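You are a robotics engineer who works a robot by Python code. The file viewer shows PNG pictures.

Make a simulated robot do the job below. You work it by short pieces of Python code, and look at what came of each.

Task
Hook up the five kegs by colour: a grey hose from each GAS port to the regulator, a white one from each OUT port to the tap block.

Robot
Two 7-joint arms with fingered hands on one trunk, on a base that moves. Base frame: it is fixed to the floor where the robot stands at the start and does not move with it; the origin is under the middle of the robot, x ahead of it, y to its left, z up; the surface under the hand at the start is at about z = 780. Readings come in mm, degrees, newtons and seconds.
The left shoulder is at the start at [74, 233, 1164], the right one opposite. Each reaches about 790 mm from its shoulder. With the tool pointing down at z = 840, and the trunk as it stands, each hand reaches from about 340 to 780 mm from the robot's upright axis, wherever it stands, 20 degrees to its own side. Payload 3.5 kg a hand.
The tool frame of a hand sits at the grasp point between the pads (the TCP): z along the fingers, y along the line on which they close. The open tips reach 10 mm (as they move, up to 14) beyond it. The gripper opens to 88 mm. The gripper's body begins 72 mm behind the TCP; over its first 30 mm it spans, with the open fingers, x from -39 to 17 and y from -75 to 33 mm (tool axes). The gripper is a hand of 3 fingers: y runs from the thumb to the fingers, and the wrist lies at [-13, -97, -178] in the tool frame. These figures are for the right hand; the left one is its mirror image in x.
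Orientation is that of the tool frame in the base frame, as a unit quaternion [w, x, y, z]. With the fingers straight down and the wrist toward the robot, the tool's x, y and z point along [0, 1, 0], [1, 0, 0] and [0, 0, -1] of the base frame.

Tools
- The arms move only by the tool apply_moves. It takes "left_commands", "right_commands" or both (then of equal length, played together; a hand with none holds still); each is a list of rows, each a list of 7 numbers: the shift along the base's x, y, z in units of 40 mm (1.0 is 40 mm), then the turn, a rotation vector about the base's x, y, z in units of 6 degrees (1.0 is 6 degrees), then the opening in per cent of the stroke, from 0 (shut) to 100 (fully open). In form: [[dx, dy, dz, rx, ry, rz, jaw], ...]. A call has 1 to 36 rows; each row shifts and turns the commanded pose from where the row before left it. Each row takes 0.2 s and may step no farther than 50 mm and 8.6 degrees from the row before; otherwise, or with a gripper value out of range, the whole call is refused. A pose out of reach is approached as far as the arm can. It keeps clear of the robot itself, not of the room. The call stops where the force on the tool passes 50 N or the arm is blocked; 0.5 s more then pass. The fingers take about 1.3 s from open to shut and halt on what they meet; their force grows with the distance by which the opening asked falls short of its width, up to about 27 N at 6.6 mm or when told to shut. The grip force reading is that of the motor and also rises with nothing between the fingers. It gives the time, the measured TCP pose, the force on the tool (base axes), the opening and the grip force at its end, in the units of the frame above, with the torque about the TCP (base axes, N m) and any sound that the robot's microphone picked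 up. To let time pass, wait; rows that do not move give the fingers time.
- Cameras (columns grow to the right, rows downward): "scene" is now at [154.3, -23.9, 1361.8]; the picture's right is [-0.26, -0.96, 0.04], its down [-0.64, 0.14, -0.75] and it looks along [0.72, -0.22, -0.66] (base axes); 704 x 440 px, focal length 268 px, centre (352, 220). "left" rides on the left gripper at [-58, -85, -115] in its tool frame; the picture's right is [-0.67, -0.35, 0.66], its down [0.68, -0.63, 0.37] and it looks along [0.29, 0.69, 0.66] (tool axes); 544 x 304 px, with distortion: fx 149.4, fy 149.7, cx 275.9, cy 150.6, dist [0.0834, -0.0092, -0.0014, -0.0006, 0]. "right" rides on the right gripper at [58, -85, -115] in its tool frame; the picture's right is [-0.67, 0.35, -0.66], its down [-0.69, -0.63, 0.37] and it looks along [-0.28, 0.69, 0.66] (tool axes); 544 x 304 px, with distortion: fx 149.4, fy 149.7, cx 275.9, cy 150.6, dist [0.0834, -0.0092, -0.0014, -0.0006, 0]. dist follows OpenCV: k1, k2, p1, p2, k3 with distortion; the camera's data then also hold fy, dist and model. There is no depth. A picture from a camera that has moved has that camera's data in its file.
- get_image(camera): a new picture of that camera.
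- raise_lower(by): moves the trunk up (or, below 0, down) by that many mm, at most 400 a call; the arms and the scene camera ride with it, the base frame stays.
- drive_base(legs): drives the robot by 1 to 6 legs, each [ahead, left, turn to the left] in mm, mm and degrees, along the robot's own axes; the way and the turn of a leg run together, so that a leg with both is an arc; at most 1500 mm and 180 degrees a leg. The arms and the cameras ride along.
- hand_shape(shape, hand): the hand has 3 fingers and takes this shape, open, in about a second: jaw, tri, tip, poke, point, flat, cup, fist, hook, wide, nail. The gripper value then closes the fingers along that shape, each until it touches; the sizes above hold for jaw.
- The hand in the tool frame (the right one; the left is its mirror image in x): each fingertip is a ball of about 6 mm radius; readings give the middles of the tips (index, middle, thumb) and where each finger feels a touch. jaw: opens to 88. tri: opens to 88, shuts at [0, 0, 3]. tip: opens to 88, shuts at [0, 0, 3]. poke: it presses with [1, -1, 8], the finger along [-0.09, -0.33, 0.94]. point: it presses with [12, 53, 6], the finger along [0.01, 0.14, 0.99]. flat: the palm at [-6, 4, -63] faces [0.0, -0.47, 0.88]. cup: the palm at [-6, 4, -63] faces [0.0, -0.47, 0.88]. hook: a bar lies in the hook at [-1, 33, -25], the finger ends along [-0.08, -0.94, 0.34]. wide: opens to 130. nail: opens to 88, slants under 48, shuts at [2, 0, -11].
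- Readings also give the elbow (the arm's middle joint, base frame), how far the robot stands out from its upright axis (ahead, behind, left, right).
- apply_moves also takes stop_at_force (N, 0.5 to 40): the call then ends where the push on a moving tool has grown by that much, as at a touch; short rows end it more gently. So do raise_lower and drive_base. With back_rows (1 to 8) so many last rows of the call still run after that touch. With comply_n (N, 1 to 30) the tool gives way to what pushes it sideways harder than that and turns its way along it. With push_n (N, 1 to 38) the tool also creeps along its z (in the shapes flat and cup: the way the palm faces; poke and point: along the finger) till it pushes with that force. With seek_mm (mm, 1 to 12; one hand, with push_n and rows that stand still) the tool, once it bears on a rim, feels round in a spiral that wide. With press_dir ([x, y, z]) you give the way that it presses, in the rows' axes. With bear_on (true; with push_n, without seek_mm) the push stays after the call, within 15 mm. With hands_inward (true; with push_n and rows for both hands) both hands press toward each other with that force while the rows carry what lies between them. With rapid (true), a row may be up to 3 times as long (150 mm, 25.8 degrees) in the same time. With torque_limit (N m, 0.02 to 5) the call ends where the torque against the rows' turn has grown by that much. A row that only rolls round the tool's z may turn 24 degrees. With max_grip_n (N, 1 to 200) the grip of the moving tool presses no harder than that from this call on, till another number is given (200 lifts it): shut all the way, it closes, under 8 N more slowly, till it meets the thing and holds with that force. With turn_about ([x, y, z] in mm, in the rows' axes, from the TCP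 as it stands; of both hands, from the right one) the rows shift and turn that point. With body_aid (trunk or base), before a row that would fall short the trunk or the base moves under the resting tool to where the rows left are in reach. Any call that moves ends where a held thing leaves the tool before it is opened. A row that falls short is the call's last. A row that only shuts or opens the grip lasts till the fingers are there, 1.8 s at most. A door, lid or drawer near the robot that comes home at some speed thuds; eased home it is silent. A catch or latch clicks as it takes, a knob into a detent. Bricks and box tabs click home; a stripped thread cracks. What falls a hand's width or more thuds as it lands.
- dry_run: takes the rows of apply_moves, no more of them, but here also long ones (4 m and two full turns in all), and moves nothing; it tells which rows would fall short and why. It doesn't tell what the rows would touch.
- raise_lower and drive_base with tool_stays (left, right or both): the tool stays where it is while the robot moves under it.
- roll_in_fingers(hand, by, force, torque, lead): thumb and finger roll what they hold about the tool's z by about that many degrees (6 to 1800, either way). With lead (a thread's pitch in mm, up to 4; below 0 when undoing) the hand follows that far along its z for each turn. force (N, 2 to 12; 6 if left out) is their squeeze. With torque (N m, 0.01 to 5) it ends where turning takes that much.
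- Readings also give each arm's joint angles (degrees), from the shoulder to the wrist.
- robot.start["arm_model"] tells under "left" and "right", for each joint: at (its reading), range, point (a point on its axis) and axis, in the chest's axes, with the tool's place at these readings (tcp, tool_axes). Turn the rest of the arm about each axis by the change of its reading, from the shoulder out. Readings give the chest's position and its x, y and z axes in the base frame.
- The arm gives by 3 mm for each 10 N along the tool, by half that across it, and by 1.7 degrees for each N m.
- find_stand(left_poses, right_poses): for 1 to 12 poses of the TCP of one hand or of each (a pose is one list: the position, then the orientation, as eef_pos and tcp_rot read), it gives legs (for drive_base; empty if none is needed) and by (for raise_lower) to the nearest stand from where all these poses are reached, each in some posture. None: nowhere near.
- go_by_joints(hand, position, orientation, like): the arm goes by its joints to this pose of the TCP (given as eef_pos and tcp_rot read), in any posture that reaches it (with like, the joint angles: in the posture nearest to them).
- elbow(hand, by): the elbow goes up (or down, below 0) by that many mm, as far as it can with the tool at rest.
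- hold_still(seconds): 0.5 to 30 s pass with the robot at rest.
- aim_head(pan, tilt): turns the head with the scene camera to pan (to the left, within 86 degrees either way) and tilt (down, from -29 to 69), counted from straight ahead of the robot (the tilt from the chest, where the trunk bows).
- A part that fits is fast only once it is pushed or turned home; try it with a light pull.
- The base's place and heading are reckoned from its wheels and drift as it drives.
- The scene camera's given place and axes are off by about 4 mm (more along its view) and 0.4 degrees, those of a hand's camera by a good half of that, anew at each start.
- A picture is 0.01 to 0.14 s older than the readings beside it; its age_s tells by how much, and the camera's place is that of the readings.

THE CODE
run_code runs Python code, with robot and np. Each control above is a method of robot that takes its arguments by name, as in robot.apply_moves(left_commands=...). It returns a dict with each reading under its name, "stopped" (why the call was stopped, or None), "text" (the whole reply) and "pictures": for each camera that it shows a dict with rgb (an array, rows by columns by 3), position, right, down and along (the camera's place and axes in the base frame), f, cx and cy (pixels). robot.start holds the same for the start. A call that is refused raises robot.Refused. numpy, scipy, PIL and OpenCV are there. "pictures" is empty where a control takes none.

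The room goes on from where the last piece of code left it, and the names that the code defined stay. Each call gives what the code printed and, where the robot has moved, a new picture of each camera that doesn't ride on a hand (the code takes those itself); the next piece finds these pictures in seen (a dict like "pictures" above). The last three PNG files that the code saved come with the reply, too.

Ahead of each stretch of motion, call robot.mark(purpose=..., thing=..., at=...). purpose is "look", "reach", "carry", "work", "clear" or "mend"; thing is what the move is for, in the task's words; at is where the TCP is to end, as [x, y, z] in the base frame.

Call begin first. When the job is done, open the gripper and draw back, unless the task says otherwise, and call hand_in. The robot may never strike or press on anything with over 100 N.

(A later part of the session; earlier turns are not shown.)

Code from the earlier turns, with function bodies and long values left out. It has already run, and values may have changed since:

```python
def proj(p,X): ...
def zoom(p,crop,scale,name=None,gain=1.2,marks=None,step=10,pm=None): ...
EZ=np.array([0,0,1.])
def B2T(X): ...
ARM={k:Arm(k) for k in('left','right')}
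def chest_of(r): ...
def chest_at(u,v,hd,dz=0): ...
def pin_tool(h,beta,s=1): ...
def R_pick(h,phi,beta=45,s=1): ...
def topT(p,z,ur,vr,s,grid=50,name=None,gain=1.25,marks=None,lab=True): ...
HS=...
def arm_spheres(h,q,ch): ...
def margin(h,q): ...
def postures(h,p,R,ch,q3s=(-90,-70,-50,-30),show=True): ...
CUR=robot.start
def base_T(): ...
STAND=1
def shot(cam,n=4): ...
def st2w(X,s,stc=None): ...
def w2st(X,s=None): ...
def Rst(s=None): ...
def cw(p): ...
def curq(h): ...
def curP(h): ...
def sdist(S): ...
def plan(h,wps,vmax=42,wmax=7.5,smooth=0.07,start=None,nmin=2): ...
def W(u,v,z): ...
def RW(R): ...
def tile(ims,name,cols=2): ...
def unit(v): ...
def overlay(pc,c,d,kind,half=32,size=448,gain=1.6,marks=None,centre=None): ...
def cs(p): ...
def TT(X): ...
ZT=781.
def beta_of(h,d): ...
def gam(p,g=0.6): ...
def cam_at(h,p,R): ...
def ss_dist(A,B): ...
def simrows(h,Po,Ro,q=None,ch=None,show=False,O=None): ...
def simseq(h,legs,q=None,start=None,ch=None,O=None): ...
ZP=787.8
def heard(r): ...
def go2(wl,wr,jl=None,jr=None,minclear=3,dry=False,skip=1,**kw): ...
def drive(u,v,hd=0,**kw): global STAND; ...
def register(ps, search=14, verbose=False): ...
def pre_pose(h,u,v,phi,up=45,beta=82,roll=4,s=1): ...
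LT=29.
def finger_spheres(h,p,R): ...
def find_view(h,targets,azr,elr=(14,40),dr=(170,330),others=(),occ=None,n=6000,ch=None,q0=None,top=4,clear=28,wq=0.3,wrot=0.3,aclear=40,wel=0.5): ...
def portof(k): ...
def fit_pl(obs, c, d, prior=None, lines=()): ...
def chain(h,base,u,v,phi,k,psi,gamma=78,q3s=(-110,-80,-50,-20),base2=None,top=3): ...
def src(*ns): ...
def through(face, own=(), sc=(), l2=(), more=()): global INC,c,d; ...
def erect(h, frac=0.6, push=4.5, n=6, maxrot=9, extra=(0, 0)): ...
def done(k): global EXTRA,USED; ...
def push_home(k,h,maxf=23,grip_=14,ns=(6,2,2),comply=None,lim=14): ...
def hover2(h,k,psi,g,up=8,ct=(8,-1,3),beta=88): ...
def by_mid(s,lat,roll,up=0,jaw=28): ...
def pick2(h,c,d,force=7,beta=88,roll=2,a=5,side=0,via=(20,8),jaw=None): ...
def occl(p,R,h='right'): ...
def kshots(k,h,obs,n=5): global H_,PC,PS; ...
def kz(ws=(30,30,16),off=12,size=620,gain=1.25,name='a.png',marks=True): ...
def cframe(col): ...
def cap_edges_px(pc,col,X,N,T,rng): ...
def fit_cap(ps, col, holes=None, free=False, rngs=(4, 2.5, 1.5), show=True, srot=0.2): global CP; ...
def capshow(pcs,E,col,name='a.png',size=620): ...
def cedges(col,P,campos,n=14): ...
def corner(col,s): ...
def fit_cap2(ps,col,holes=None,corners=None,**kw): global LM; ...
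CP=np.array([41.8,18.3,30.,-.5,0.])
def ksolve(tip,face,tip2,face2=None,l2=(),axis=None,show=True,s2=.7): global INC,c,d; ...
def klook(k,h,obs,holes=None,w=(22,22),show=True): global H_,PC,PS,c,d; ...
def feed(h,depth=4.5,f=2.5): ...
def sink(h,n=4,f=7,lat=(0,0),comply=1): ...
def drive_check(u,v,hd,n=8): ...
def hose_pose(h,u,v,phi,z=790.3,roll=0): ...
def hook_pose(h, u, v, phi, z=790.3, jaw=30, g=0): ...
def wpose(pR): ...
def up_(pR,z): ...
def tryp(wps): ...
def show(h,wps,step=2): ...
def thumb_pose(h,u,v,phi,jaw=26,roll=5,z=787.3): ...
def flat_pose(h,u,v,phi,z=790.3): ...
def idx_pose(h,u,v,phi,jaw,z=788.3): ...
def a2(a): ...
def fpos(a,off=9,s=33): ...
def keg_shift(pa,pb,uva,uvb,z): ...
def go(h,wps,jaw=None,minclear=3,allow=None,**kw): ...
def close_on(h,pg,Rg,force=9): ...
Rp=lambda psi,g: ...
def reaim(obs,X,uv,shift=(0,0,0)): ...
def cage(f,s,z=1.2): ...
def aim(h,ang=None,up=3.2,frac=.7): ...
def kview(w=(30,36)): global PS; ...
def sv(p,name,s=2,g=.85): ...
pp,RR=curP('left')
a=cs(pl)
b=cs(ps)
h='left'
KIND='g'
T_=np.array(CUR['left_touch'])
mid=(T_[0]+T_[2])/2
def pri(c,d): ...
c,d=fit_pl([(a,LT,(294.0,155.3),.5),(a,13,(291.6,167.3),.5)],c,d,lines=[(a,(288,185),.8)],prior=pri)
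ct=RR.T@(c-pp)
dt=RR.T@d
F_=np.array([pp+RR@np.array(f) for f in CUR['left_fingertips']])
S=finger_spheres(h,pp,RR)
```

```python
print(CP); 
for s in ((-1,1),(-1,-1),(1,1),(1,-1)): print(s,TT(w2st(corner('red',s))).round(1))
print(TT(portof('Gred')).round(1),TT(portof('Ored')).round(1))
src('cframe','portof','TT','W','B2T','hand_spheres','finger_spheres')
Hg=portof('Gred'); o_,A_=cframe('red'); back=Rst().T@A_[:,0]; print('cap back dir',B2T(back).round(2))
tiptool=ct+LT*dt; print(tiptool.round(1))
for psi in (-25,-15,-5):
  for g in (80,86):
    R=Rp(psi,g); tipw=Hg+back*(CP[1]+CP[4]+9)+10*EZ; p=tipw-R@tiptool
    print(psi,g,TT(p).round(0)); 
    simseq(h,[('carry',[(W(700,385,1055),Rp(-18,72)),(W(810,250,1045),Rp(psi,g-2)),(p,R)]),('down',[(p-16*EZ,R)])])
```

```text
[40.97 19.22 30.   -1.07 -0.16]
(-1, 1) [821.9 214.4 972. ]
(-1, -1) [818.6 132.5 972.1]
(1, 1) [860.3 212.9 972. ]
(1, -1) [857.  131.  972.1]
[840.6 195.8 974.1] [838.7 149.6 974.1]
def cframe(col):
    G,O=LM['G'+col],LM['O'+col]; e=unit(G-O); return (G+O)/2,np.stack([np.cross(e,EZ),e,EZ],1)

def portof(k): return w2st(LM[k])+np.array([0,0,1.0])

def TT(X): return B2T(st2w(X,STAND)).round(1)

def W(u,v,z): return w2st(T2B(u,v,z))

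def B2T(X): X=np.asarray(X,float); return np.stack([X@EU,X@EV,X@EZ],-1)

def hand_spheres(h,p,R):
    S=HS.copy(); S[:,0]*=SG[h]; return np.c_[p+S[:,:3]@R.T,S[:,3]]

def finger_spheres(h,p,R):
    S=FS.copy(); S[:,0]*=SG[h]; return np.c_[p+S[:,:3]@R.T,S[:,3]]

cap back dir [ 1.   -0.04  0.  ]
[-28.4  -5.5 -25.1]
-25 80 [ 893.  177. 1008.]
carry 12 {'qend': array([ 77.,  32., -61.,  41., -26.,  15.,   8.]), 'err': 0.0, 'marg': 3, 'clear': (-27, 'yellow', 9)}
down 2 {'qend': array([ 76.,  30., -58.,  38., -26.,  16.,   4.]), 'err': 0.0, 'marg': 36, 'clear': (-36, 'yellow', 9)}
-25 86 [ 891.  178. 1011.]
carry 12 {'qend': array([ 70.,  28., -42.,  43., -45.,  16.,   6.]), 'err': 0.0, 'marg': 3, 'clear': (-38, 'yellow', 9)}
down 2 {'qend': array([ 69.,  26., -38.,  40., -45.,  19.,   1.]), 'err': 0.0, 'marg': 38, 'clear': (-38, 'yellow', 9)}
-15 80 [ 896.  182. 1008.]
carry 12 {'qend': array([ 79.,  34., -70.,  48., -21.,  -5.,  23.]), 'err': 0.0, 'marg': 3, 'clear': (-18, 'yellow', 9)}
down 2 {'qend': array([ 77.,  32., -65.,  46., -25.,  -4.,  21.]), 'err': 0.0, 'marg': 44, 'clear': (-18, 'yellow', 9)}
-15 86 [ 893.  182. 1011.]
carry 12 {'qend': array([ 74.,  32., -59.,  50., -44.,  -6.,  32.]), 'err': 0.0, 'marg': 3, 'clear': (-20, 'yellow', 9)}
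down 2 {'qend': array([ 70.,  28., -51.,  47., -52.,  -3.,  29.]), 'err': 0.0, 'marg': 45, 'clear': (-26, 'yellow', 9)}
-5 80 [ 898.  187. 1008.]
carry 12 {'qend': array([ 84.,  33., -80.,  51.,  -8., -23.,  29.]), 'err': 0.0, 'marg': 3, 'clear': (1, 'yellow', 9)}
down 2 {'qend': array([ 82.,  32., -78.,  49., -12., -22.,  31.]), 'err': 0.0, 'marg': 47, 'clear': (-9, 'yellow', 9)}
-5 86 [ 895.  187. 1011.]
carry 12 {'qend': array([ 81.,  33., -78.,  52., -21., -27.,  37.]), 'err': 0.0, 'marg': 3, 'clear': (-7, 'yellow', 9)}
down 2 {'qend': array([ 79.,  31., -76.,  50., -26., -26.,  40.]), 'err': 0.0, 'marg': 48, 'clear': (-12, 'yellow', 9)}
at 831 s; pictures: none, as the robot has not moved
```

```python
ch=chest_of(CUR); C_,CR_=ch
def edge(col,t):
    return w2st(corner(col,(1,t)))
res=[]
for col in ('red','yellow'):
  for t in (-.7,-.3,.2,.7):
    for psi in (-20,-10,0,10,20):
      for g in (70,78,85):
        R=Rp(psi,g); tipw=edge(col,t)+back*6-5*EZ; p=tipw-R@tiptool
        q,e=ARM[h].ik(CR_.T@(p-C_),CR_.T@R,np.array([80,32,-75,50,-15,-20,30.]),30,margin=5)
        S,_=arm_spheres(h,q,ch); s=sdist(S)
        if e==0 and s[0]>3: res.append((col,t,psi,g,s,q.round(0).tolist()))
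for r_ in res: print(r_)
print(HS)
```

```text
('red', -0.7, -10, 78, (9, 'yellow', 9), [84.0, 17.0, -68.0, 24.0, -28.0, -3.0, 27.0])
('red', -0.7, -10, 85, (5, 'post1', 13), [78.0, 15.0, -48.0, 27.0, -68.0, -6.0, 44.0])
('red', -0.7, 0, 78, (10, 'red', 2), [87.0, 14.0, -82.0, 22.0, -5.0, -18.0, 28.0])
('red', -0.7, 0, 85, (7, 'post1', 13), [84.0, 14.0, -73.0, 25.0, -27.0, -23.0, 37.0])
('red', -0.3, -10, 70, (8, 'yellow', 9), [91.0, 22.0, -97.0, 28.0, 7.0, -1.0, 26.0])
('red', -0.3, 0, 70, (8, 'red', 2), [91.0, 20.0, -95.0, 30.0, 23.0, -17.0, 19.0])
('red', -0.3, 0, 78, (10, 'red', 2), [86.0, 21.0, -82.0, 35.0, -2.0, -24.0, 28.0])
('red', -0.3, 0, 85, (7, 'red', 6), [81.0, 20.0, -73.0, 36.0, -20.0, -27.0, 33.0])
('red', -0.3, 10, 70, (8, 'red', 2), [90.0, 14.0, -89.0, 23.0, 27.0, -28.0, 17.0])
('red', -0.3, 10, 78, (10, 'red', 2), [87.0, 15.0, -82.0, 28.0, 7.0, -34.0, 27.0])
('red', -0.3, 10, 85, (7, 'post1', 13), [85.0, 14.0, -78.0, 28.0, -8.0, -37.0, 33.0])
('red', 0.2, 0, 70, (6, 'red', 0), [90.0, 27.0, -92.0, 41.0, 18.0, -21.0, 22.0])
('red', 0.2, 0, 78, (8, 'red', 0), [84.0, 27.0, -81.0, 44.0, -1.0, -27.0, 28.0])
('red', 0.2, 0, 85, (7, 'yellow', 9), [80.0, 26.0, -73.0, 45.0, -17.0, -31.0, 31.0])
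('red', 0.2, 10, 70, (7, 'red', 0), [89.0, 23.0, -87.0, 38.0, 24.0, -34.0, 22.0])
('red', 0.2, 10, 78, (8, 'red', 0), [85.0, 22.0, -81.0, 40.0, 7.0, -40.0, 28.0])
('red', 0.2, 10, 85, (7, 'red', 1), [82.0, 21.0, -77.0, 41.0, -6.0, -43.0, 32.0])
('red', 0.2, 20, 70, (8, 'red', 2), [89.0, 15.0, -83.0, 27.0, 26.0, -43.0, 23.0])
('red', 0.2, 20, 78, (9, 'red', 0), [87.0, 14.0, -80.0, 29.0, 12.0, -47.0, 29.0])
('red', 0.2, 20, 85, (6, 'post1', 13), [85.0, 13.0, -78.0, 28.0, 0.0, -50.0, 32.0])
('red', 0.7, 0, 70, (6, 'red', 0), [89.0, 32.0, -90.0, 48.0, 16.0, -24.0, 24.0])
('red', 0.7, 10, 70, (6, 'red', 0), [88.0, 28.0, -86.0, 47.0, 22.0, -38.0, 25.0])
('red', 0.7, 10, 78, (8, 'red', 0), [84.0, 28.0, -80.0, 49.0, 7.0, -43.0, 29.0])
('red', 0.7, 10, 85, (7, 'red', 1), [81.0, 27.0, -76.0, 49.0, -5.0, -46.0, 31.0])
('red', 0.7, 20, 70, (7, 'red', 0), [88.0, 23.0, -82.0, 40.0, 25.0, -49.0, 27.0])
('red', 0.7, 20, 78, (8, 'red', 0), [85.0, 22.0, -79.0, 41.0, 13.0, -53.0, 30.0])
('red', 0.7, 20, 85, (7, 'red', 1), [82.0, 20.0, -76.0, 41.0, 2.0, -55.0, 32.0])
('yellow', -0.7, -20, 70, (8, 'yellow', 2), [80.0, 49.0, -81.0, 61.0, -11.0, 5.0, 23.0])
('yellow', -0.7, -10, 70, (8, 'yellow', 2), [83.0, 49.0, -85.0, 66.0, 2.0, -13.0, 24.0])
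('yellow', -0.7, -10, 78, (10, 'yellow', 2), [75.0, 49.0, -75.0, 68.0, -15.0, -17.0, 29.0])
('yellow', -0.7, -10, 85, (7, 'yellow', 6), [69.0, 47.0, -67.0, 69.0, -30.0, -20.0, 34.0])
('yellow', -0.7, 0, 70, (8, 'yellow', 2), [84.0, 48.0, -86.0, 68.0, 12.0, -29.0, 27.0])
('yellow', -0.7, 0, 78, (10, 'yellow', 2), [78.0, 47.0, -78.0, 70.0, -2.0, -34.0, 30.0])
('yellow', -0.7, 0, 85, (7, 'yellow', 6), [73.0, 46.0, -73.0, 71.0, -14.0, -37.0, 32.0])
('yellow', -0.7, 10, 70, (8, 'yellow', 2), [83.0, 45.0, -83.0, 68.0, 19.0, -44.0, 29.0])
('yellow', -0.7, 10, 78, (10, 'yellow', 2), [79.0, 44.0, -78.0, 70.0, 7.0, -48.0, 31.0])
('yellow', -0.7, 10, 85, (7, 'yellow', 6), [75.0, 42.0, -74.0, 70.0, -4.0, -51.0, 32.0])
('yellow', -0.7, 20, 70, (8, 'yellow', 2), [82.0, 40.0, -80.0, 66.0, 23.0, -57.0, 31.0])
('yellow', -0.7, 20, 78, (10, 'yellow', 2), [79.0, 39.0, -77.0, 67.0, 13.0, -61.0, 33.0])
('yellow', -0.7, 20, 85, (7, 'yellow', 6), [76.0, 37.0, -74.0, 66.0, 4.0, -64.0, 33.0])
('yellow', -0.3, -20, 70, (4, 'blue', 9), [79.0, 52.0, -80.0, 63.0, -13.0, 5.0, 23.0])
('yellow', -0.3, -10, 70, (8, 'yellow', 2), [82.0, 52.0, -85.0, 69.0, 1.0, -13.0, 25.0])
('yellow', -0.3, -10, 78, (10, 'yellow', 2), [74.0, 52.0, -74.0, 71.0, -16.0, -17.0, 30.0])
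('yellow', -0.3, -10, 85, (7, 'yellow', 6), [68.0, 50.0, -66.0, 72.0, -31.0, -20.0, 34.0])
('yellow', -0.3, 0, 70, (8, 'yellow', 2), [83.0, 51.0, -85.0, 71.0, 11.0, -29.0, 27.0])
('yellow', -0.3, 0, 78, (10, 'yellow', 2), [77.0, 50.0, -78.0, 73.0, -3.0, -34.0, 30.0])
('yellow', -0.3, 0, 85, (7, 'yellow', 6), [72.0, 49.0, -72.0, 74.0, -15.0, -37.0, 32.0])
('yellow', -0.3, 10, 70, (8, 'yellow', 2), [82.0, 48.0, -83.0, 72.0, 18.0, -44.0, 29.0])
('yellow', -0.3, 10, 78, (10, 'yellow', 2), [78.0, 47.0, -78.0, 73.0, 6.0, -49.0, 31.0])
('yellow', -0.3, 10, 85, (7, 'yellow', 6), [74.0, 45.0, -74.0, 73.0, -4.0, -52.0, 32.0])
('yellow', -0.3, 20, 70, (8, 'yellow', 2), [81.0, 44.0, -79.0, 70.0, 23.0, -58.0, 32.0])
('yellow', -0.3, 20, 78, (10, 'yellow', 2), [78.0, 42.0, -76.0, 70.0, 13.0, -62.0, 33.0])
('yellow', -0.3, 20, 85, (7, 'yellow', 6), [75.0, 40.0, -74.0, 70.0, 4.0, -65.0, 33.0])
('yellow', 0.2, -10, 70, (6, 'yellow', 0), [80.0, 56.0, -84.0, 72.0, -1.0, -12.0, 26.0])
('yellow', 0.2, -10, 78, (6, 'blue', 9), [72.0, 55.0, -73.0, 74.0, -17.0, -17.0, 30.0])
('yellow', 0.2, 0, 70, (6, 'yellow', 0), [81.0, 54.0, -84.0, 75.0, 9.0, -28.0, 27.0])
('yellow', 0.2, 0, 78, (8, 'yellow', 0), [75.0, 53.0, -77.0, 77.0, -4.0, -33.0, 31.0])
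('yellow', 0.2, 0, 85, (7, 'yellow', 1), [70.0, 52.0, -72.0, 77.0, -15.0, -36.0, 33.0])
('yellow', 0.2, 10, 70, (7, 'yellow', 0), [81.0, 51.0, -82.0, 75.0, 17.0, -44.0, 30.0])
('yellow', 0.2, 10, 78, (8, 'yellow', 0), [76.0, 50.0, -78.0, 77.0, 6.0, -48.0, 32.0])
('yellow', 0.2, 10, 85, (7, 'yellow', 1), [72.0, 49.0, -74.0, 77.0, -4.0, -52.0, 33.0])
('yellow', 0.2, 20, 70, (8, 'yellow', 0), [80.0, 47.0, -79.0, 74.0, 23.0, -58.0, 33.0])
('yellow', 0.2, 20, 78, (8, 'yellow', 0), [77.0, 46.0, -76.0, 75.0, 13.0, -62.0, 34.0])
('yellow', 0.2, 20, 85, (7, 'yellow', 1), [73.0, 44.0, -73.0, 74.0, 4.0, -65.0, 34.0])
('yellow', 0.7, -10, 70, (6, 'yellow', 0), [79.0, 59.0, -82.0, 75.0, -3.0, -12.0, 27.0])
('yellow', 0.7, 0, 70, (6, 'yellow', 0), [80.0, 58.0, -83.0, 78.0, 8.0, -28.0, 28.0])
('yellow', 0.7, 0, 78, (8, 'yellow', 0), [73.0, 57.0, -76.0, 80.0, -5.0, -33.0, 31.0])
('yellow', 0.7, 0, 85, (7, 'yellow', 1), [68.0, 55.0, -71.0, 80.0, -17.0, -36.0, 34.0])
('yellow', 0.7, 10, 70, (6, 'yellow', 0), [80.0, 55.0, -82.0, 79.0, 16.0, -43.0, 30.0])
('yellow', 0.7, 10, 78, (8, 'yellow', 0), [75.0, 54.0, -77.0, 80.0, 5.0, -48.0, 32.0])
('yellow', 0.7, 10, 85, (7, 'yellow', 1), [71.0, 52.0, -73.0, 80.0, -5.0, -51.0, 33.0])
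('yellow', 0.7, 20, 70, (7, 'yellow', 0), [79.0, 51.0, -79.0, 77.0, 22.0, -58.0, 33.0])
('yellow', 0.7, 20, 78, (8, 'yellow', 0), [75.0, 49.0, -76.0, 78.0, 12.0, -62.0, 34.0])
('yellow', 0.7, 20, 85, (7, 'yellow', 1), [72.0, 48.0, -73.0, 78.0, 3.0, -65.0, 34.0])
[[   2.   25.  -20.    8.]
 [   4.   35.  -45.   10.]
 [   0.  -25.  -20.    8.]
 [   0.  -38.  -45.   12.]
 [  -5.  -42.  -70.   16.]
 [ -11.    5.  -85.   28.]
 [ -11.  -45.  -92.   29.]
 [ -13.  -62. -131.   40.]
 [ -13.  -97. -178.   50.]
 [  61.  -93. -123.   20.]
 [  30.  -78. -125.   22.]]
at 831 s; pictures: none, as the robot has not moved
```

```python
print('right cam',TT(cam_at('right',*curP('right'))['position']))
Re=Rp(0,80); E_=edge('red',0.0); pe=E_+back*9+14*EZ-Re@tiptool
hv=hover2(h,'Gred',-3,88,ct=(9,0,3),up=9)
Ss=[]
for p_,R_ in ((pe-19*EZ,Re),hv):
    q,e=ARM[h].ik(CR_.T@(p_-C_),CR_.T@R_,np.array([80,32,-75,50,-15,-20,30.]),30,margin=5); S,_=arm_spheres(h,q,ch); print(TT(p_),q.round(0),sdist(S)); Ss.append(np.vstack([S,finger_spheres(h,p_,R_)]))
Sr=arm_spheres('right',curq('right'),ch)[0]; print('arms now',[round(ss_dist(S,Sr)) for S in Ss])
O1=occl(pe-19*EZ,Re,h); O2=occl(*hv,h)
vs=find_view('right',[Hg+2*EZ,Hg+12*EZ,E_+4*EZ+4*back],(-150,-85),elr=(10,26),dr=(130,260),others=Ss,occ=[O2,O2,O1],aclear=30,top=6)
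```

```text
right cam [ 655.8  136.5 1054.8]
[897.3 166.1 990.6] [ 84.  24. -79.  40.  -7. -26.  29.] (8, 'red', 1)
[ 837.9  195.9 1021.2] [ 78.  39. -75.  74.  -8. -46.  29.] (30, 'purple', 11)
arms now [77, 75]
0 found
at 831 s; pictures: none, as the robot has not moved
```

```python
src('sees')
vs=find_view('right',[Hg+2*EZ,Hg+12*EZ,E_+5*EZ+9*back],(-160,-100),elr=(8,22),dr=(120,280),others=Ss,occ=[O2,O2,None],aclear=28,top=8,n=14000,clear=22)
```

```text
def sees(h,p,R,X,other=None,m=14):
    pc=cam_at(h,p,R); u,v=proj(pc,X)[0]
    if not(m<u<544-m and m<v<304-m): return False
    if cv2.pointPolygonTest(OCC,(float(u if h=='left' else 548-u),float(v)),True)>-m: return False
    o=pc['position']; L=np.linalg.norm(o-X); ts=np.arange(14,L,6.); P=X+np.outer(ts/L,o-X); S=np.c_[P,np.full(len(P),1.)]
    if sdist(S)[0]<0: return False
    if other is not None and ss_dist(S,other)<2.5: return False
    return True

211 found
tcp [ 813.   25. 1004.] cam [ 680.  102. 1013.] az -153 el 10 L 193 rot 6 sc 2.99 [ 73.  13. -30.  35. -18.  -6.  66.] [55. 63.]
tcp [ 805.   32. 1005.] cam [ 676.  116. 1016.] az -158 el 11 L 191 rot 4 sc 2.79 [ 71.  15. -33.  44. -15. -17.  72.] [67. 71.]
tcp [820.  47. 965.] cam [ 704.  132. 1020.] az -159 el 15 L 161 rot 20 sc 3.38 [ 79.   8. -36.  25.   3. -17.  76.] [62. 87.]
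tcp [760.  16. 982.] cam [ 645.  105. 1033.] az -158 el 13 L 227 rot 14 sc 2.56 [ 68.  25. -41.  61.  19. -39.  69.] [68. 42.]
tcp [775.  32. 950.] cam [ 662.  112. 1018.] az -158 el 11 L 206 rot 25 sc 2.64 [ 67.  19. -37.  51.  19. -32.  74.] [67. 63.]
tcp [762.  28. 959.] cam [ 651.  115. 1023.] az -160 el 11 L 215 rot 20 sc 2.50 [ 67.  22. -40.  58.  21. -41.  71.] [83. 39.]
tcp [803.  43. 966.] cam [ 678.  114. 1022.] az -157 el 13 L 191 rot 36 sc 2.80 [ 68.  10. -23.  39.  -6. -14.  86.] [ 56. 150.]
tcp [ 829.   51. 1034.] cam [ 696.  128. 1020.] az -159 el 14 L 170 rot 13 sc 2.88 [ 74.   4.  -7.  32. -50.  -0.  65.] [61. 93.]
at 831 s; pictures: none, as the robot has not moved
```

```python
robot.mark(purpose='carry',thing='grey hose plug to the GAS port of the red keg',at=[float(x) for x in pe])
wl=[(W(695,425,1050),Rp(-20,70)),(W(770,320,1052),Rp(-10,78))]
go2(wl,[(vs[0][1],vs[0][2])],dry=True,vmax=26)
r=go2(wl,[(vs[0][1],vs[0][2])],vmax=26)
pl=shot('left'); ps=shot('scene'); sv(pl,'b.png',2); zoom(gam(cs(ps),.85),(150,110,450,340),4.5,name='a.png',gain=1.05,step=20)
```

```text
11 rows (32, 'lwall', 16, 'left', 1) 0 [ 83.  72. -85. 113.   4. -45.  35.] [ 73.  13. -29.  35. -18.  -6.  66.] 
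11 rows (32, 'lwall', 16, 'left', 1) 0 [ 83.  72. -85. 113.   4. -45.  35.] [ 73.  13. -29.  35. -18.  -6.  66.] 
t 832.2 stop=stopped in row 7 (left hand): the held thing left the tool; the commanded pose is now the measured one | T [ 697.7  418.2 1051.3] F [-0.8 -0.4  0. ] w 0.1 gf 2.9 q [ 84  97 -90 132  -7 -25  39] || left joints allow a turn about the tool's z of: [230.0, -210.0] ; right joints allow a turn about the tool's z of: [70.0, -50.0] ; stopped in row 7 (left hand): the held thing left the tool; the commanded pose is now the measured one
t 832.2 stop=stopped in row 7 (left hand): the held thing left the tool; the commanded pose is now the measured one | T [ 798.4   40.5 1021.1] F [-0.6  0.1 -1.5] w 28.0 gf 0.1 q [ 72  20 -40  52   0 -21  67] || left joints allow a turn about the tool's z of: [230.0, -210.0] ; right joints allow a turn about the tool's z of: [70.0, -50.0] ; stopped in row 7 (left hand): the held thing left the tool; the commanded pose is now the measured one
at 832 s; pictures: scene, b.png, a.png
```

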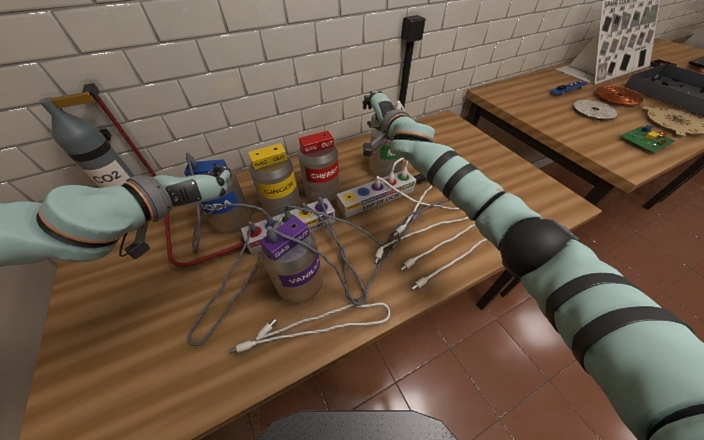

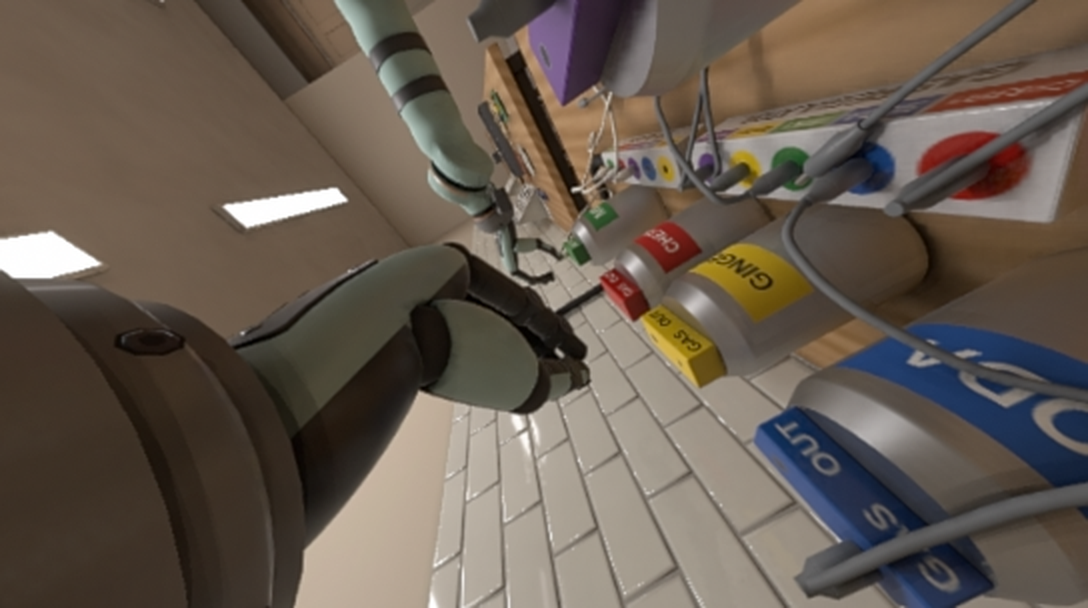

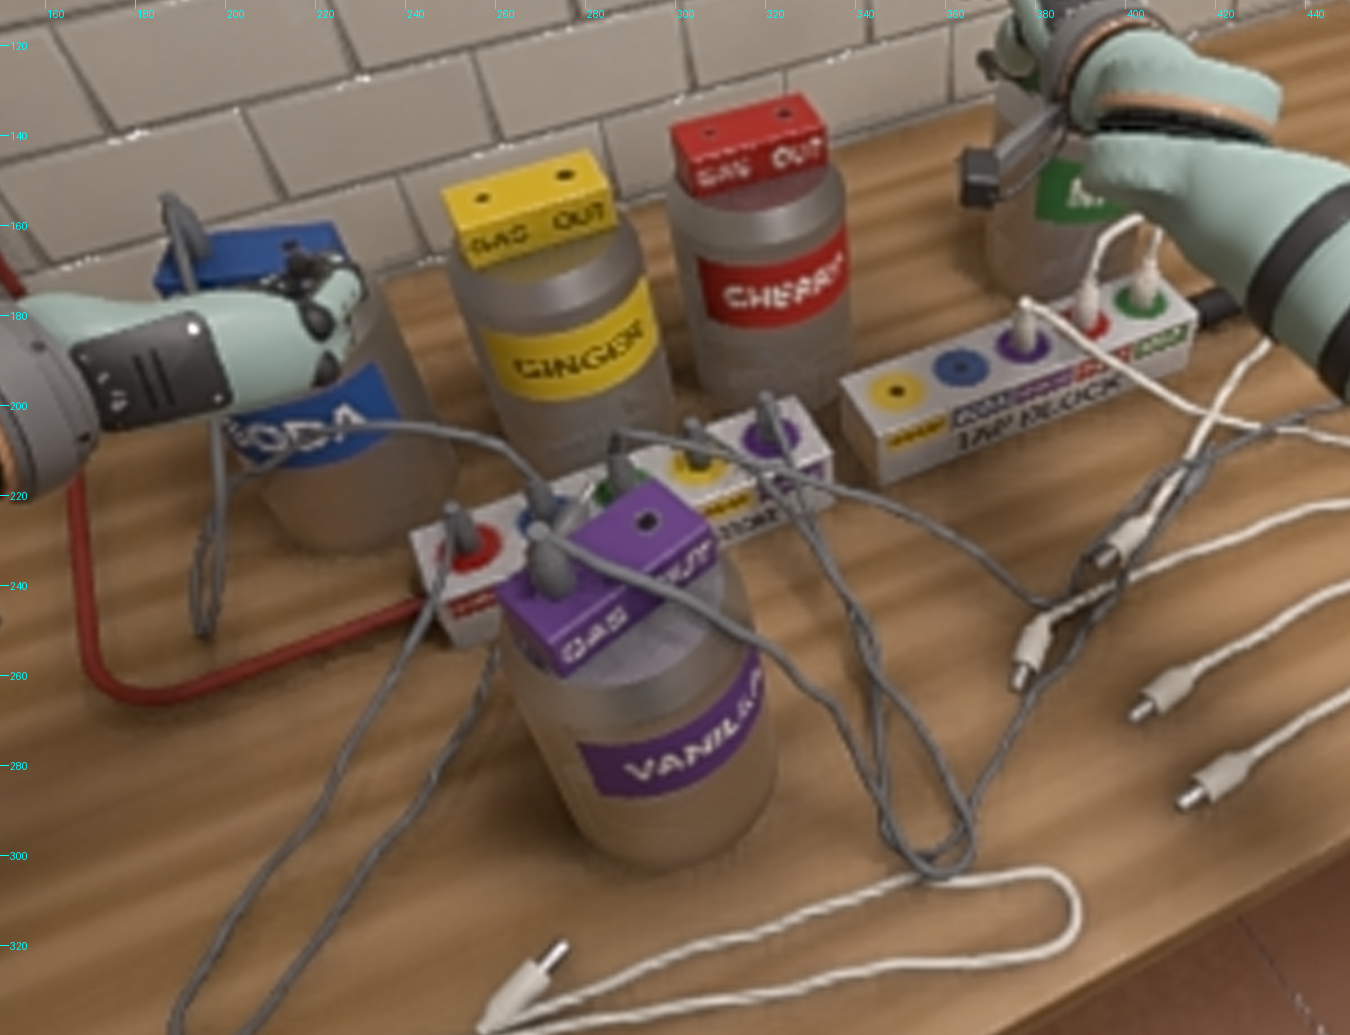

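```python
print(heard(r)); pl=shot('left',6); ps=shot('scene',6)
a=cs(pl); b=cs(ps)
tile([zoom(gam(a,.8),(380,30,480,130),8,step=10,gain=1.2),zoom(gam(b,.8),(240,195,310,265),11.4,step=5,gain=1.1)],'a.png',2)
topT(cw(ps),ZP,(380,800),(250,760),2.2,50,'b.png')
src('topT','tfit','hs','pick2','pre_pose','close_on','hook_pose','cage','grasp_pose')
```

```text
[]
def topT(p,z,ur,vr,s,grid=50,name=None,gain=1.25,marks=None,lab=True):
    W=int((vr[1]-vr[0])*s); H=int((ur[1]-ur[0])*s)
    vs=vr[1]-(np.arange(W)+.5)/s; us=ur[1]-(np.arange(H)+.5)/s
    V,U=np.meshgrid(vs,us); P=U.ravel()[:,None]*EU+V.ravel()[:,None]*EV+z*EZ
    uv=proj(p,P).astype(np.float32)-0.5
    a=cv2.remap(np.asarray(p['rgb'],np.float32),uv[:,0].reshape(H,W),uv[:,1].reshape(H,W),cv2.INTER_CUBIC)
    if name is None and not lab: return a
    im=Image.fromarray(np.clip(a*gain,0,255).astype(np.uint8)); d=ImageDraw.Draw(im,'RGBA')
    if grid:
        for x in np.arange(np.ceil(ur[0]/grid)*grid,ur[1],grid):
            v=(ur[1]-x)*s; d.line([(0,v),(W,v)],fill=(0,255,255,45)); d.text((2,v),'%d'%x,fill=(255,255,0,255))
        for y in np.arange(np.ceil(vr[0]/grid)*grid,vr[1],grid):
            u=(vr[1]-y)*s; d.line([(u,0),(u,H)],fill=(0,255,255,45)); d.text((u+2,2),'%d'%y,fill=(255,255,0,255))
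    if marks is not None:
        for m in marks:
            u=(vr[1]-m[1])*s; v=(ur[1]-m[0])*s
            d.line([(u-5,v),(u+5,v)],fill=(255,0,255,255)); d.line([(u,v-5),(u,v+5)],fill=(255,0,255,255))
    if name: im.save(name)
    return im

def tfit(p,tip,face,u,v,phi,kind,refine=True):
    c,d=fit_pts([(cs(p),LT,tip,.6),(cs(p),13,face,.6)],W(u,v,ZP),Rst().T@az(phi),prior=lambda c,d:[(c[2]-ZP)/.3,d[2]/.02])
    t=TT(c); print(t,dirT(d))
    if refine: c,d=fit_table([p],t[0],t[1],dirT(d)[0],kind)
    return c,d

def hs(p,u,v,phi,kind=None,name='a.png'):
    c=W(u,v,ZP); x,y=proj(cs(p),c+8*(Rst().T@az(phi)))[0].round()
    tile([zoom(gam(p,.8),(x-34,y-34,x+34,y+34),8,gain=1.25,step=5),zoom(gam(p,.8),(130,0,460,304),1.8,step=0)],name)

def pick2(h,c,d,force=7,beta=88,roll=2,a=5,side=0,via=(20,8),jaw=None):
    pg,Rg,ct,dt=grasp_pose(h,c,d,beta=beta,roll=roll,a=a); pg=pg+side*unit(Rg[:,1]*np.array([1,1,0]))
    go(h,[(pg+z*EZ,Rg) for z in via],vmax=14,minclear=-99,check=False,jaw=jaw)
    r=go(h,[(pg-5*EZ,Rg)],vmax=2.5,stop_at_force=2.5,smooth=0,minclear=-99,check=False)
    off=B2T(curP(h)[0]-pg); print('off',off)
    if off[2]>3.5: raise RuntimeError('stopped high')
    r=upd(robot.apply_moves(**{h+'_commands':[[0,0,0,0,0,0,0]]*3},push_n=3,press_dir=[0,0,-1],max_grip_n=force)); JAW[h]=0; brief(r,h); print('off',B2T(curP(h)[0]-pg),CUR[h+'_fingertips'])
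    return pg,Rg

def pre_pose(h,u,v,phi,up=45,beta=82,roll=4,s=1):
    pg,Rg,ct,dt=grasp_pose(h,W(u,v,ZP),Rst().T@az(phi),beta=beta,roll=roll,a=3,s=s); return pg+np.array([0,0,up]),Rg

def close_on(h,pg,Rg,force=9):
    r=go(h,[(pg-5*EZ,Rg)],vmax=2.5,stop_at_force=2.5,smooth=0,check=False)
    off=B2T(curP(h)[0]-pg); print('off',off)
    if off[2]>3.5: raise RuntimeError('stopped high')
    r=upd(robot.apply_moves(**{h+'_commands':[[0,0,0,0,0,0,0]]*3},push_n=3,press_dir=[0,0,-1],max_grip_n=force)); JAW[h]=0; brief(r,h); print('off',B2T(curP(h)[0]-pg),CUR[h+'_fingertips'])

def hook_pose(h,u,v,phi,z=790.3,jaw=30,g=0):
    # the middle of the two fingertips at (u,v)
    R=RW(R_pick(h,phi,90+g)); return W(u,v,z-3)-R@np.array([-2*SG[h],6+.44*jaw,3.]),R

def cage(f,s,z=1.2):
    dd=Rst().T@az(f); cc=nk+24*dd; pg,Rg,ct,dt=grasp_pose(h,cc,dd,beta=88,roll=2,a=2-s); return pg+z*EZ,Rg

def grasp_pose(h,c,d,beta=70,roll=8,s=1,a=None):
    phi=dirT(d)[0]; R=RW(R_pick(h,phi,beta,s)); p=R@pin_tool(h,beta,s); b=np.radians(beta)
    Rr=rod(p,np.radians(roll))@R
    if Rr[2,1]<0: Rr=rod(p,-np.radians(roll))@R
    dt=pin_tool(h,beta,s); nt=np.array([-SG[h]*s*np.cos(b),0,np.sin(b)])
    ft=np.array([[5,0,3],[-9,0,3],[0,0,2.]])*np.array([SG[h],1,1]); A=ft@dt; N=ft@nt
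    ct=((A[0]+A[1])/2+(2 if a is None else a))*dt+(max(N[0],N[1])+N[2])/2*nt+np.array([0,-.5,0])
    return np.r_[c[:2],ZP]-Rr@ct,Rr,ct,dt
at 832 s; pictures: a.png, b.png
```

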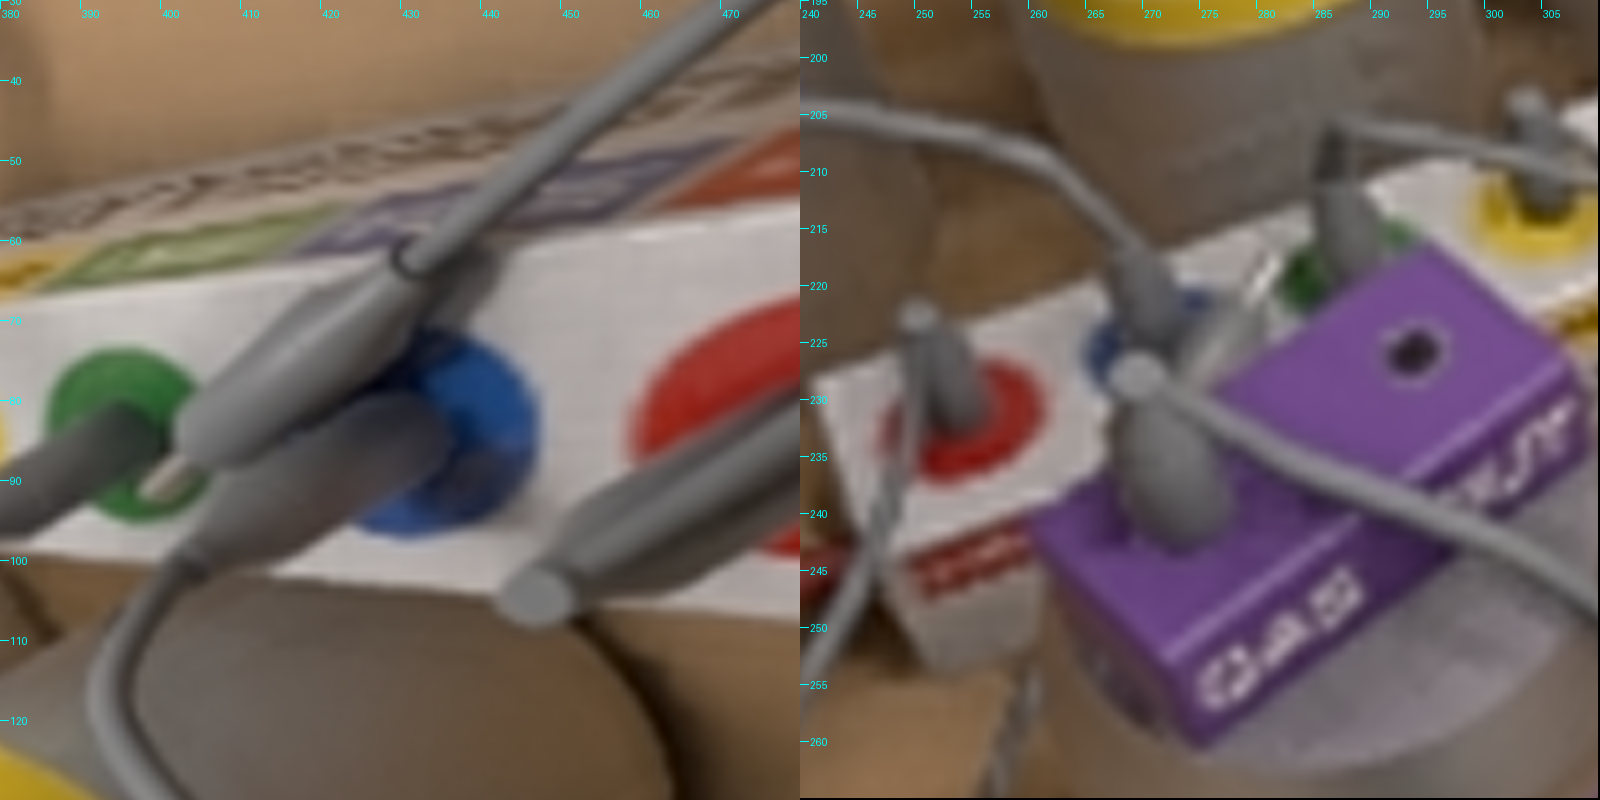

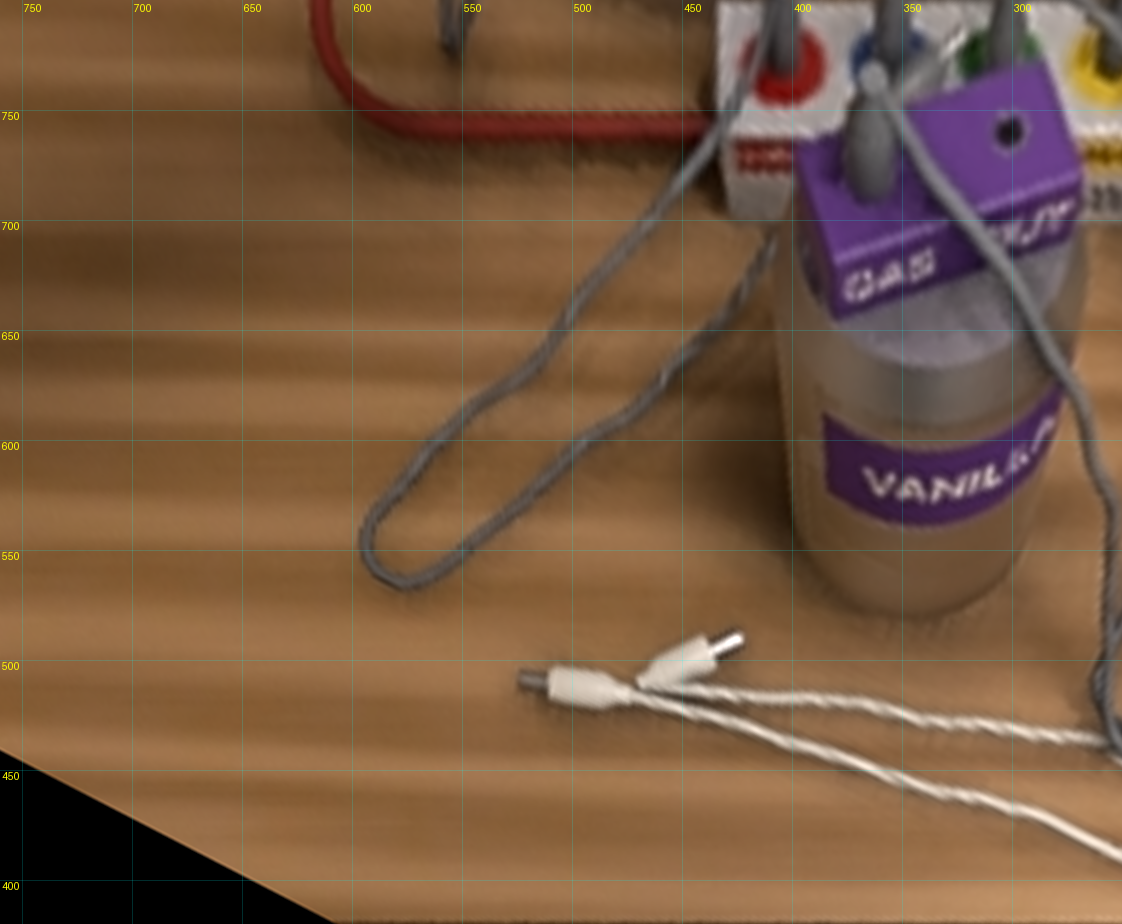

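```python
def pinch_pose(h,u,v,phi,z=0):
    R=RW(R_pick(h,phi,90)); return W(u,v,ZT+6+z)-R@np.array([0,0,3.]),R
P0=pinch_pose(h,580,516,-75); P1=pinch_pose(h,565,640,-85,6); P2=pinch_pose(h,565,755,-90,4)
up=lambda P,z:(P[0]+z*EZ,P[1])
wA=[(W(670,490,1020),Rp(20,50)),(W(610,530,920),Rp(75,18)),up(P0,35)]
simseq(h,[('to',wA),('down',[P0]),('drag',[P1,P2]),('up',[up(P2,40),pre_pose(h,595,530,-80,up=32,beta=88,roll=2)])])
show(h,wA+[P0,P1,P2],2)
```

```text
to 21 {'qend': array([  72.,   72.,  -99.,  135.,   66., -108.,  170.]), 'err': 0.007, 'marg': 2, 'clear': (35, 'purple', 9)}
down 3 {'qend': array([  67.,   69.,  -99.,  131.,   60., -106.,  170.]), 'err': 0.0, 'marg': 2, 'clear': (21, 'table', 2)}
drag 8 {'qend': array([  51.,  111., -113.,  130.,   -6.,  -46.,  148.]), 'err': 0.0, 'marg': 4, 'clear': (19, 'lwall', 16)}
up 8 {'qend': array([ 67.,  78., -98., 136.,  53., -99., 161.]), 'err': 0.0, 'marg': 3, 'clear': (16, 'lwall', 16)}
0 [ 698.  418. 1051.] [ 84.  96. -90. 131.  -8. -25.  39.] 0.0 (74, 'lwall', 16) elbow [ 499.  818. 1232.]
2 [ 692.  432. 1045.] [ 87.  97. -93. 135.   5. -35.  38.] 0.0 (73, 'lwall', 16) elbow [ 497.  818. 1236.]
4 [ 683.  456. 1035.] [ 90.  97. -95. 140.  23. -52.  43.] 0.0 (76, 'lwall', 16) elbow [ 498.  816. 1240.]
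6 [ 674.  480. 1024.] [ 113.   93. -120.  142.   33.  -65.   58.] 0.0 (91, 'purple', 1) elbow [ 503.  796. 1271.]
8 [ 662.  495. 1006.] [ 134.   82. -145.  142.   38.  -72.   84.] 0.0 (91, 'purple', 1) elbow [ 511.  748. 1323.]
10 [648. 505. 983.] [ 132.   77. -145.  142.   46.  -78.  101.] 0.01 (89, 'purple', 1) elbow [ 522.  724. 1326.]
12 [634. 514. 960.] [ 129.   74. -144.  142.   54.  -82.  116.] 0.0 (92, 'purple', 5) elbow [ 532.  709. 1322.]
14 [620. 523. 937.] [ 125.   73. -142.  141.   60.  -83.  127.] 0.0 (94, 'purple', 9) elbow [ 539.  704. 1312.]
16 [607. 527. 908.] [ 120.   71. -140.  140.   63.  -84.  141.] 0.0 (77, 'purple', 9) elbow [ 550.  697. 1296.]
18 [594. 522. 869.] [ 111.   66. -137.  138.   63.  -87.  161.] 0.0 (54, 'purple', 9) elbow [ 567.  677. 1265.]
20 [581. 520. 818.] [  78.   71. -108.  135.   62. -103.  170.] 0.0 (40, 'purple', 9) elbow [ 566.  730. 1158.]
22 [571. 591. 794.] [  70.   83. -114.  137.   40.  -89.  162.] 0.0 (25, 'table', 2) elbow [ 531.  792. 1166.]
24 [565. 672. 795.] [  66.  100. -120.  137.   17.  -68.  150.] 0.0 (26, 'table', 0) elbow [ 472.  849. 1204.]
26 [565. 744. 794.] [  62.  110. -123.  131.   -3.  -49.  147.] 0.0 (20, 'lwall', 16) elbow [ 428.  872. 1232.]
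27 [565. 755. 794.] [  62.  111. -124.  129.   -6.  -46.  148.] 0.0 (18, 'lwall', 16) elbow [ 423.  874. 1235.]
at 832 s; pictures: none, as the robot has not moved
```

```python
Wd=lambda P:(st2w(P[0],STAND),Rst()@P[1])   # stand frame -> world
def evalw(h,base,wps,q3s=(-110,-80,-50),sg=None,dz=0):
    # wps in the present stand's frame; the chest of another stand is brought into it
    Cw,CRw=chest_at(*base,dz=dz); ch=(w2st(Cw),Rst().T@CRw); out=[]
    for q in postures(h,*wps[0],ch,q3s=q3s,show=False):
        if sg and np.sign(q[5])!=sg: continue
        Po,Ro=plan(h,wps[1:],start=wps[0],vmax=50,wmax=10); s=simrows(h,Po[1:],Ro[1:],q=q,ch=ch)
        if s['err']<.01: out.append((min(s['marg'],round(margin(h,q))),q.round(0).astype(int).tolist(),s['qend'].astype(int).tolist(),s['clear']))
    out.sort(key=lambda x:-x[0]); return out[:2]
h='left'; hv=hover2(h,'Gred',-10,82,ct=(3,0,3),up=9)
pk=pre_pose(h,595,530,-80,up=0,beta=88,roll=2)
for base in ((118,230,5),(118,280,0),(118,260,10),(118,300,-8)):
    print(base)
    for nm,w in (('drag',[P0,P1,P2]),('carry',[pk,(W(620,520,900),Rp(70,20)),(W(690,440,1020),Rp(20,55)),(W(780,300,1050),Rp(-5,76)),hv])):
        for x in evalw(h,base,w): print('  ',nm,x)
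```

```text
(118, 230, 5)
   drag (29, [60, 66, -80, 115, 48, -76, 115], [74, 88, -109, 90, 73, -8, 37], (22, 'table', 2))
   drag (29, [38, 58, -50, 115, 48, -87, 99], [35, 87, -57, 90, 83, -26, 24], (22, 'table', 2))
   carry (24, [83, 68, -110, 112, 37, -56, 124], [82, 22, -68, 57, -50, 3, 39], (11, 'post1', 12))
   carry (24, [38, 61, -50, 112, 46, -73, 90], [84, 22, -73, 57, 29, 2, -34], (15, 'post1', 12))
(118, 280, 0)
   drag (24, [36, 56, -50, 119, 48, -96, 109], [26, 92, -53, 102, 59, -25, 53], (22, 'table', 2))
   drag (23, [83, 63, -110, 120, 47, -76, 140], [80, 93, -121, 102, 16, -14, 101], (22, 'table', 2))
   carry (19, [82, 67, -110, 118, 38, -66, 133], [88, 24, -81, 60, -45, -9, 54], (29, 'post1', 12))
   carry (19, [58, 69, -80, 118, 43, -73, 117], [83, 23, -71, 59, -10, -6, 7], (21, 'post1', 12))
(118, 260, 10)
   drag (33, [41, 45, -50, 110, 48, -93, 96], [37, 76, -50, 92, 74, -38, 32], (22, 'table', 2))
   drag (32, [64, 55, -80, 111, 51, -81, 114], [69, 82, -96, 92, 66, -19, 47], (22, 'table', 2))
   carry (29, [41, 49, -50, 108, 46, -81, 87], [92, 7, -83, 38, 33, 11, -34], (16, 'post1', 12))
   carry (28, [63, 58, -80, 109, 45, -69, 106], [89, 6, -71, 38, -5, 10, -7], (10, 'post1', 12))
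(118, 300, -8)
   drag (17, [79, 71, -110, 126, 46, -81, 147], [71, 104, -117, 109, 1, -17, 118], (22, 'table', 2))
   drag (17, [55, 72, -80, 126, 49, -90, 134], [42, 104, -85, 109, 14, -17, 104], (22, 'table', 2))
   carry (12, [78, 75, -110, 124, 37, -71, 140], [91, 36, -92, 71, -32, -21, 56], (30, 'table', 2))
   carry (12, [54, 76, -80, 124, 40, -77, 127], [81, 34, -72, 71, -11, -15, 15], (30, 'table', 2))
at 832 s; pictures: none, as the robot has not moved
```

```python
for base in ((118,275,0),(118,255,0),(118,265,6)):
    print('==',base)
    for (u,v,phi,k_,psi) in ((493,85,97,'Tyellow',10),(438,90,97,'Tyellow',10),(493,85,97,'Oyellow',15),(520,120,97,'Tblue',10),(520,120,97,'Oblue',30),(595,45,100,'Ored',0)):
        chain('right',base,u,v,phi,k_,psi,gamma=80,q3s=(-110,-80,-50),top=1)
```

```text
== (118, 275, 0)
right (118, 275, 0) (493, 85, 97) Tyellow 10 3
    m7 93 [76, 67, -110, 135, 30, -74, 131] [76, 56, -106, 89, -78, -41, 100] (25, 'table', 9)
right (118, 275, 0) (438, 90, 97) Tyellow 10 0
right (118, 275, 0) (493, 85, 97) Oyellow 15 3
    m6 98 [76, 67, -110, 135, 30, -74, 131] [79, 36, -69, 66, -26, 8, 17] (27, 'yellow', 0)
right (118, 275, 0) (520, 120, 97) Tblue 10 3
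    m12 93 [81, 59, -110, 130, 36, -75, 133] [74, 61, -106, 87, -88, -43, 111] (22, 'post3', 3)
right (118, 275, 0) (520, 120, 97) Oblue 30 0
right (118, 275, 0) (595, 45, 100) Ored 0 3
    m25 80 [82, 69, -110, 115, 33, -46, 110] [77, 53, -76, 82, -35, -10, 43] (27, 'red', 0)
== (118, 255, 0)
right (118, 255, 0) (493, 85, 97) Tyellow 10 3
    m8 93 [25, 55, -50, 134, 40, -91, 93] [40, 46, -48, 89, -24, 7, -9] (25, 'table', 9)
right (118, 255, 0) (438, 90, 97) Tyellow 10 2
    m1 93 [16, 53, -50, 142, 34, -97, 95] [31, 35, -30, 88, 106, -21, -138] (25, 'table', 9)
right (118, 255, 0) (493, 85, 97) Oyellow 15 3
    m7 98 [25, 55, -50, 134, 40, -91, 93] [88, 35, -86, 65, 60, 11, -57] (27, 'yellow', 0)
right (118, 255, 0) (520, 120, 97) Tblue 10 3
    m13 93 [82, 55, -110, 129, 39, -78, 136] [77, 58, -110, 88, -81, -44, 107] (22, 'post3', 3)
right (118, 255, 0) (520, 120, 97) Oblue 30 0
right (118, 255, 0) (595, 45, 100) Ored 0 3
    m25 80 [83, 66, -110, 116, 34, -50, 113] [81, 51, -80, 81, -34, -13, 46] (27, 'red', 0)
== (118, 265, 6)
right (118, 265, 6) (493, 85, 97) Tyellow 10 3
    m3 93 [21, 65, -50, 138, 37, -86, 101] [29, 51, -38, 94, -39, 8, 4] (25, 'table', 9)
right (118, 265, 6) (438, 90, 97) Tyellow 10 0
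right (118, 265, 6) (493, 85, 97) Oyellow 15 3
    m2 98 [72, 72, -110, 139, 28, -79, 136] [91, 47, -96, 76, -80, -17, 104] (27, 'yellow', 0)
right (118, 265, 6) (520, 120, 97) Tblue 10 3
    m8 93 [26, 56, -50, 133, 41, -93, 100] [25, 54, -32, 92, -35, 16, -4] (22, 'post3', 3)
right (118, 265, 6) (520, 120, 97) Oblue 30 3
    m8 113 [78, 64, -110, 134, 35, -80, 138] [87, 18, -73, 36, -14, 30, -6] (-2, 'yellow', 9)
right (118, 265, 6) (595, 45, 100) Ored 0 3
    m20 80 [32, 70, -50, 120, 46, -64, 82] [60, 56, -53, 89, 23, -13, -25] (27, 'red', 0)
at 832 s; pictures: none, as the robot has not moved
```

```python
drive_check(118,265,0)
Cw,CRw=chest_at(118,265,0); chn=(w2st(Cw),Rst().T@CRw); pr_,Rr_=curP('right'); q=curq('right')
b0=base_T(); 
for t in np.linspace(0,1,6):
    Cw,CRw=chest_at(118,425+(265-425)*t,-27*(1-t)); chn=(w2st(Cw),Rst().T@CRw)
    q,e=ARM['right'].ik(chn[1].T@(pr_-chn[0]),chn[1].T@Rr_,q,40,margin=4); print(q.round(0),e,sdist(arm_spheres('right',q,chn)[0]))
```

```text
left (72, 'lwall', 16, np.float64(0.0)) end (101, 'post1', 27, np.float64(1.0))
right (28, 'red', 30, np.float64(0.5)) end (30, 'red', 32, np.float64(1.0))
[ 71.  21. -40.  57.   2. -26.  68.] 0.0 (84, 'green', 2)
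[ 64.  26. -36.  69.   2. -36.  70.] 0.0 (84, 'green', 2)
[ 58.  29. -32.  79.   2. -45.  72.] 0.0 (84, 'green', 2)
[ 53.  31. -29.  87.   2. -53.  74.] 0.0 (84, 'green', 2)
[ 49.  33. -26.  94.   2. -60.  76.] 0.0 (84, 'green', 2)
[ 44.  34. -22. 100.   1. -67.  78.] 0.0 (84, 'green', 2)
at 832 s; pictures: none, as the robot has not moved
```

```python
robot.mark(purpose='mend',thing='stand for picking up the fallen grey hose of the red keg',at=[float(x) for x in W(638,522,1051)])
r=drive(118,265,0,tool_stays='right')
ps=shot('scene',6); register([ps]); print(TT(curP('left')[0]),TT(curP('right')[0]),curq('left').round(0),curq('right').round(0))
topT(cw(ps),784,(380,800),(250,760),2.2,50,'b.png')
```

```text
stop None base [114.3 251.1  -0.1] []
stand 9 [ 4.58  9.94 -0.16] n 8 median err 0.15 bad []
[ 644.2  509.9 1048.7] [ 797.5   35.8 1019.5] [ 84.  97. -90. 132.  -7. -25.  39.] [ 43.  32. -22.  99.  -0. -65.  76.]
at 837 s; pictures: scene, b.png
```

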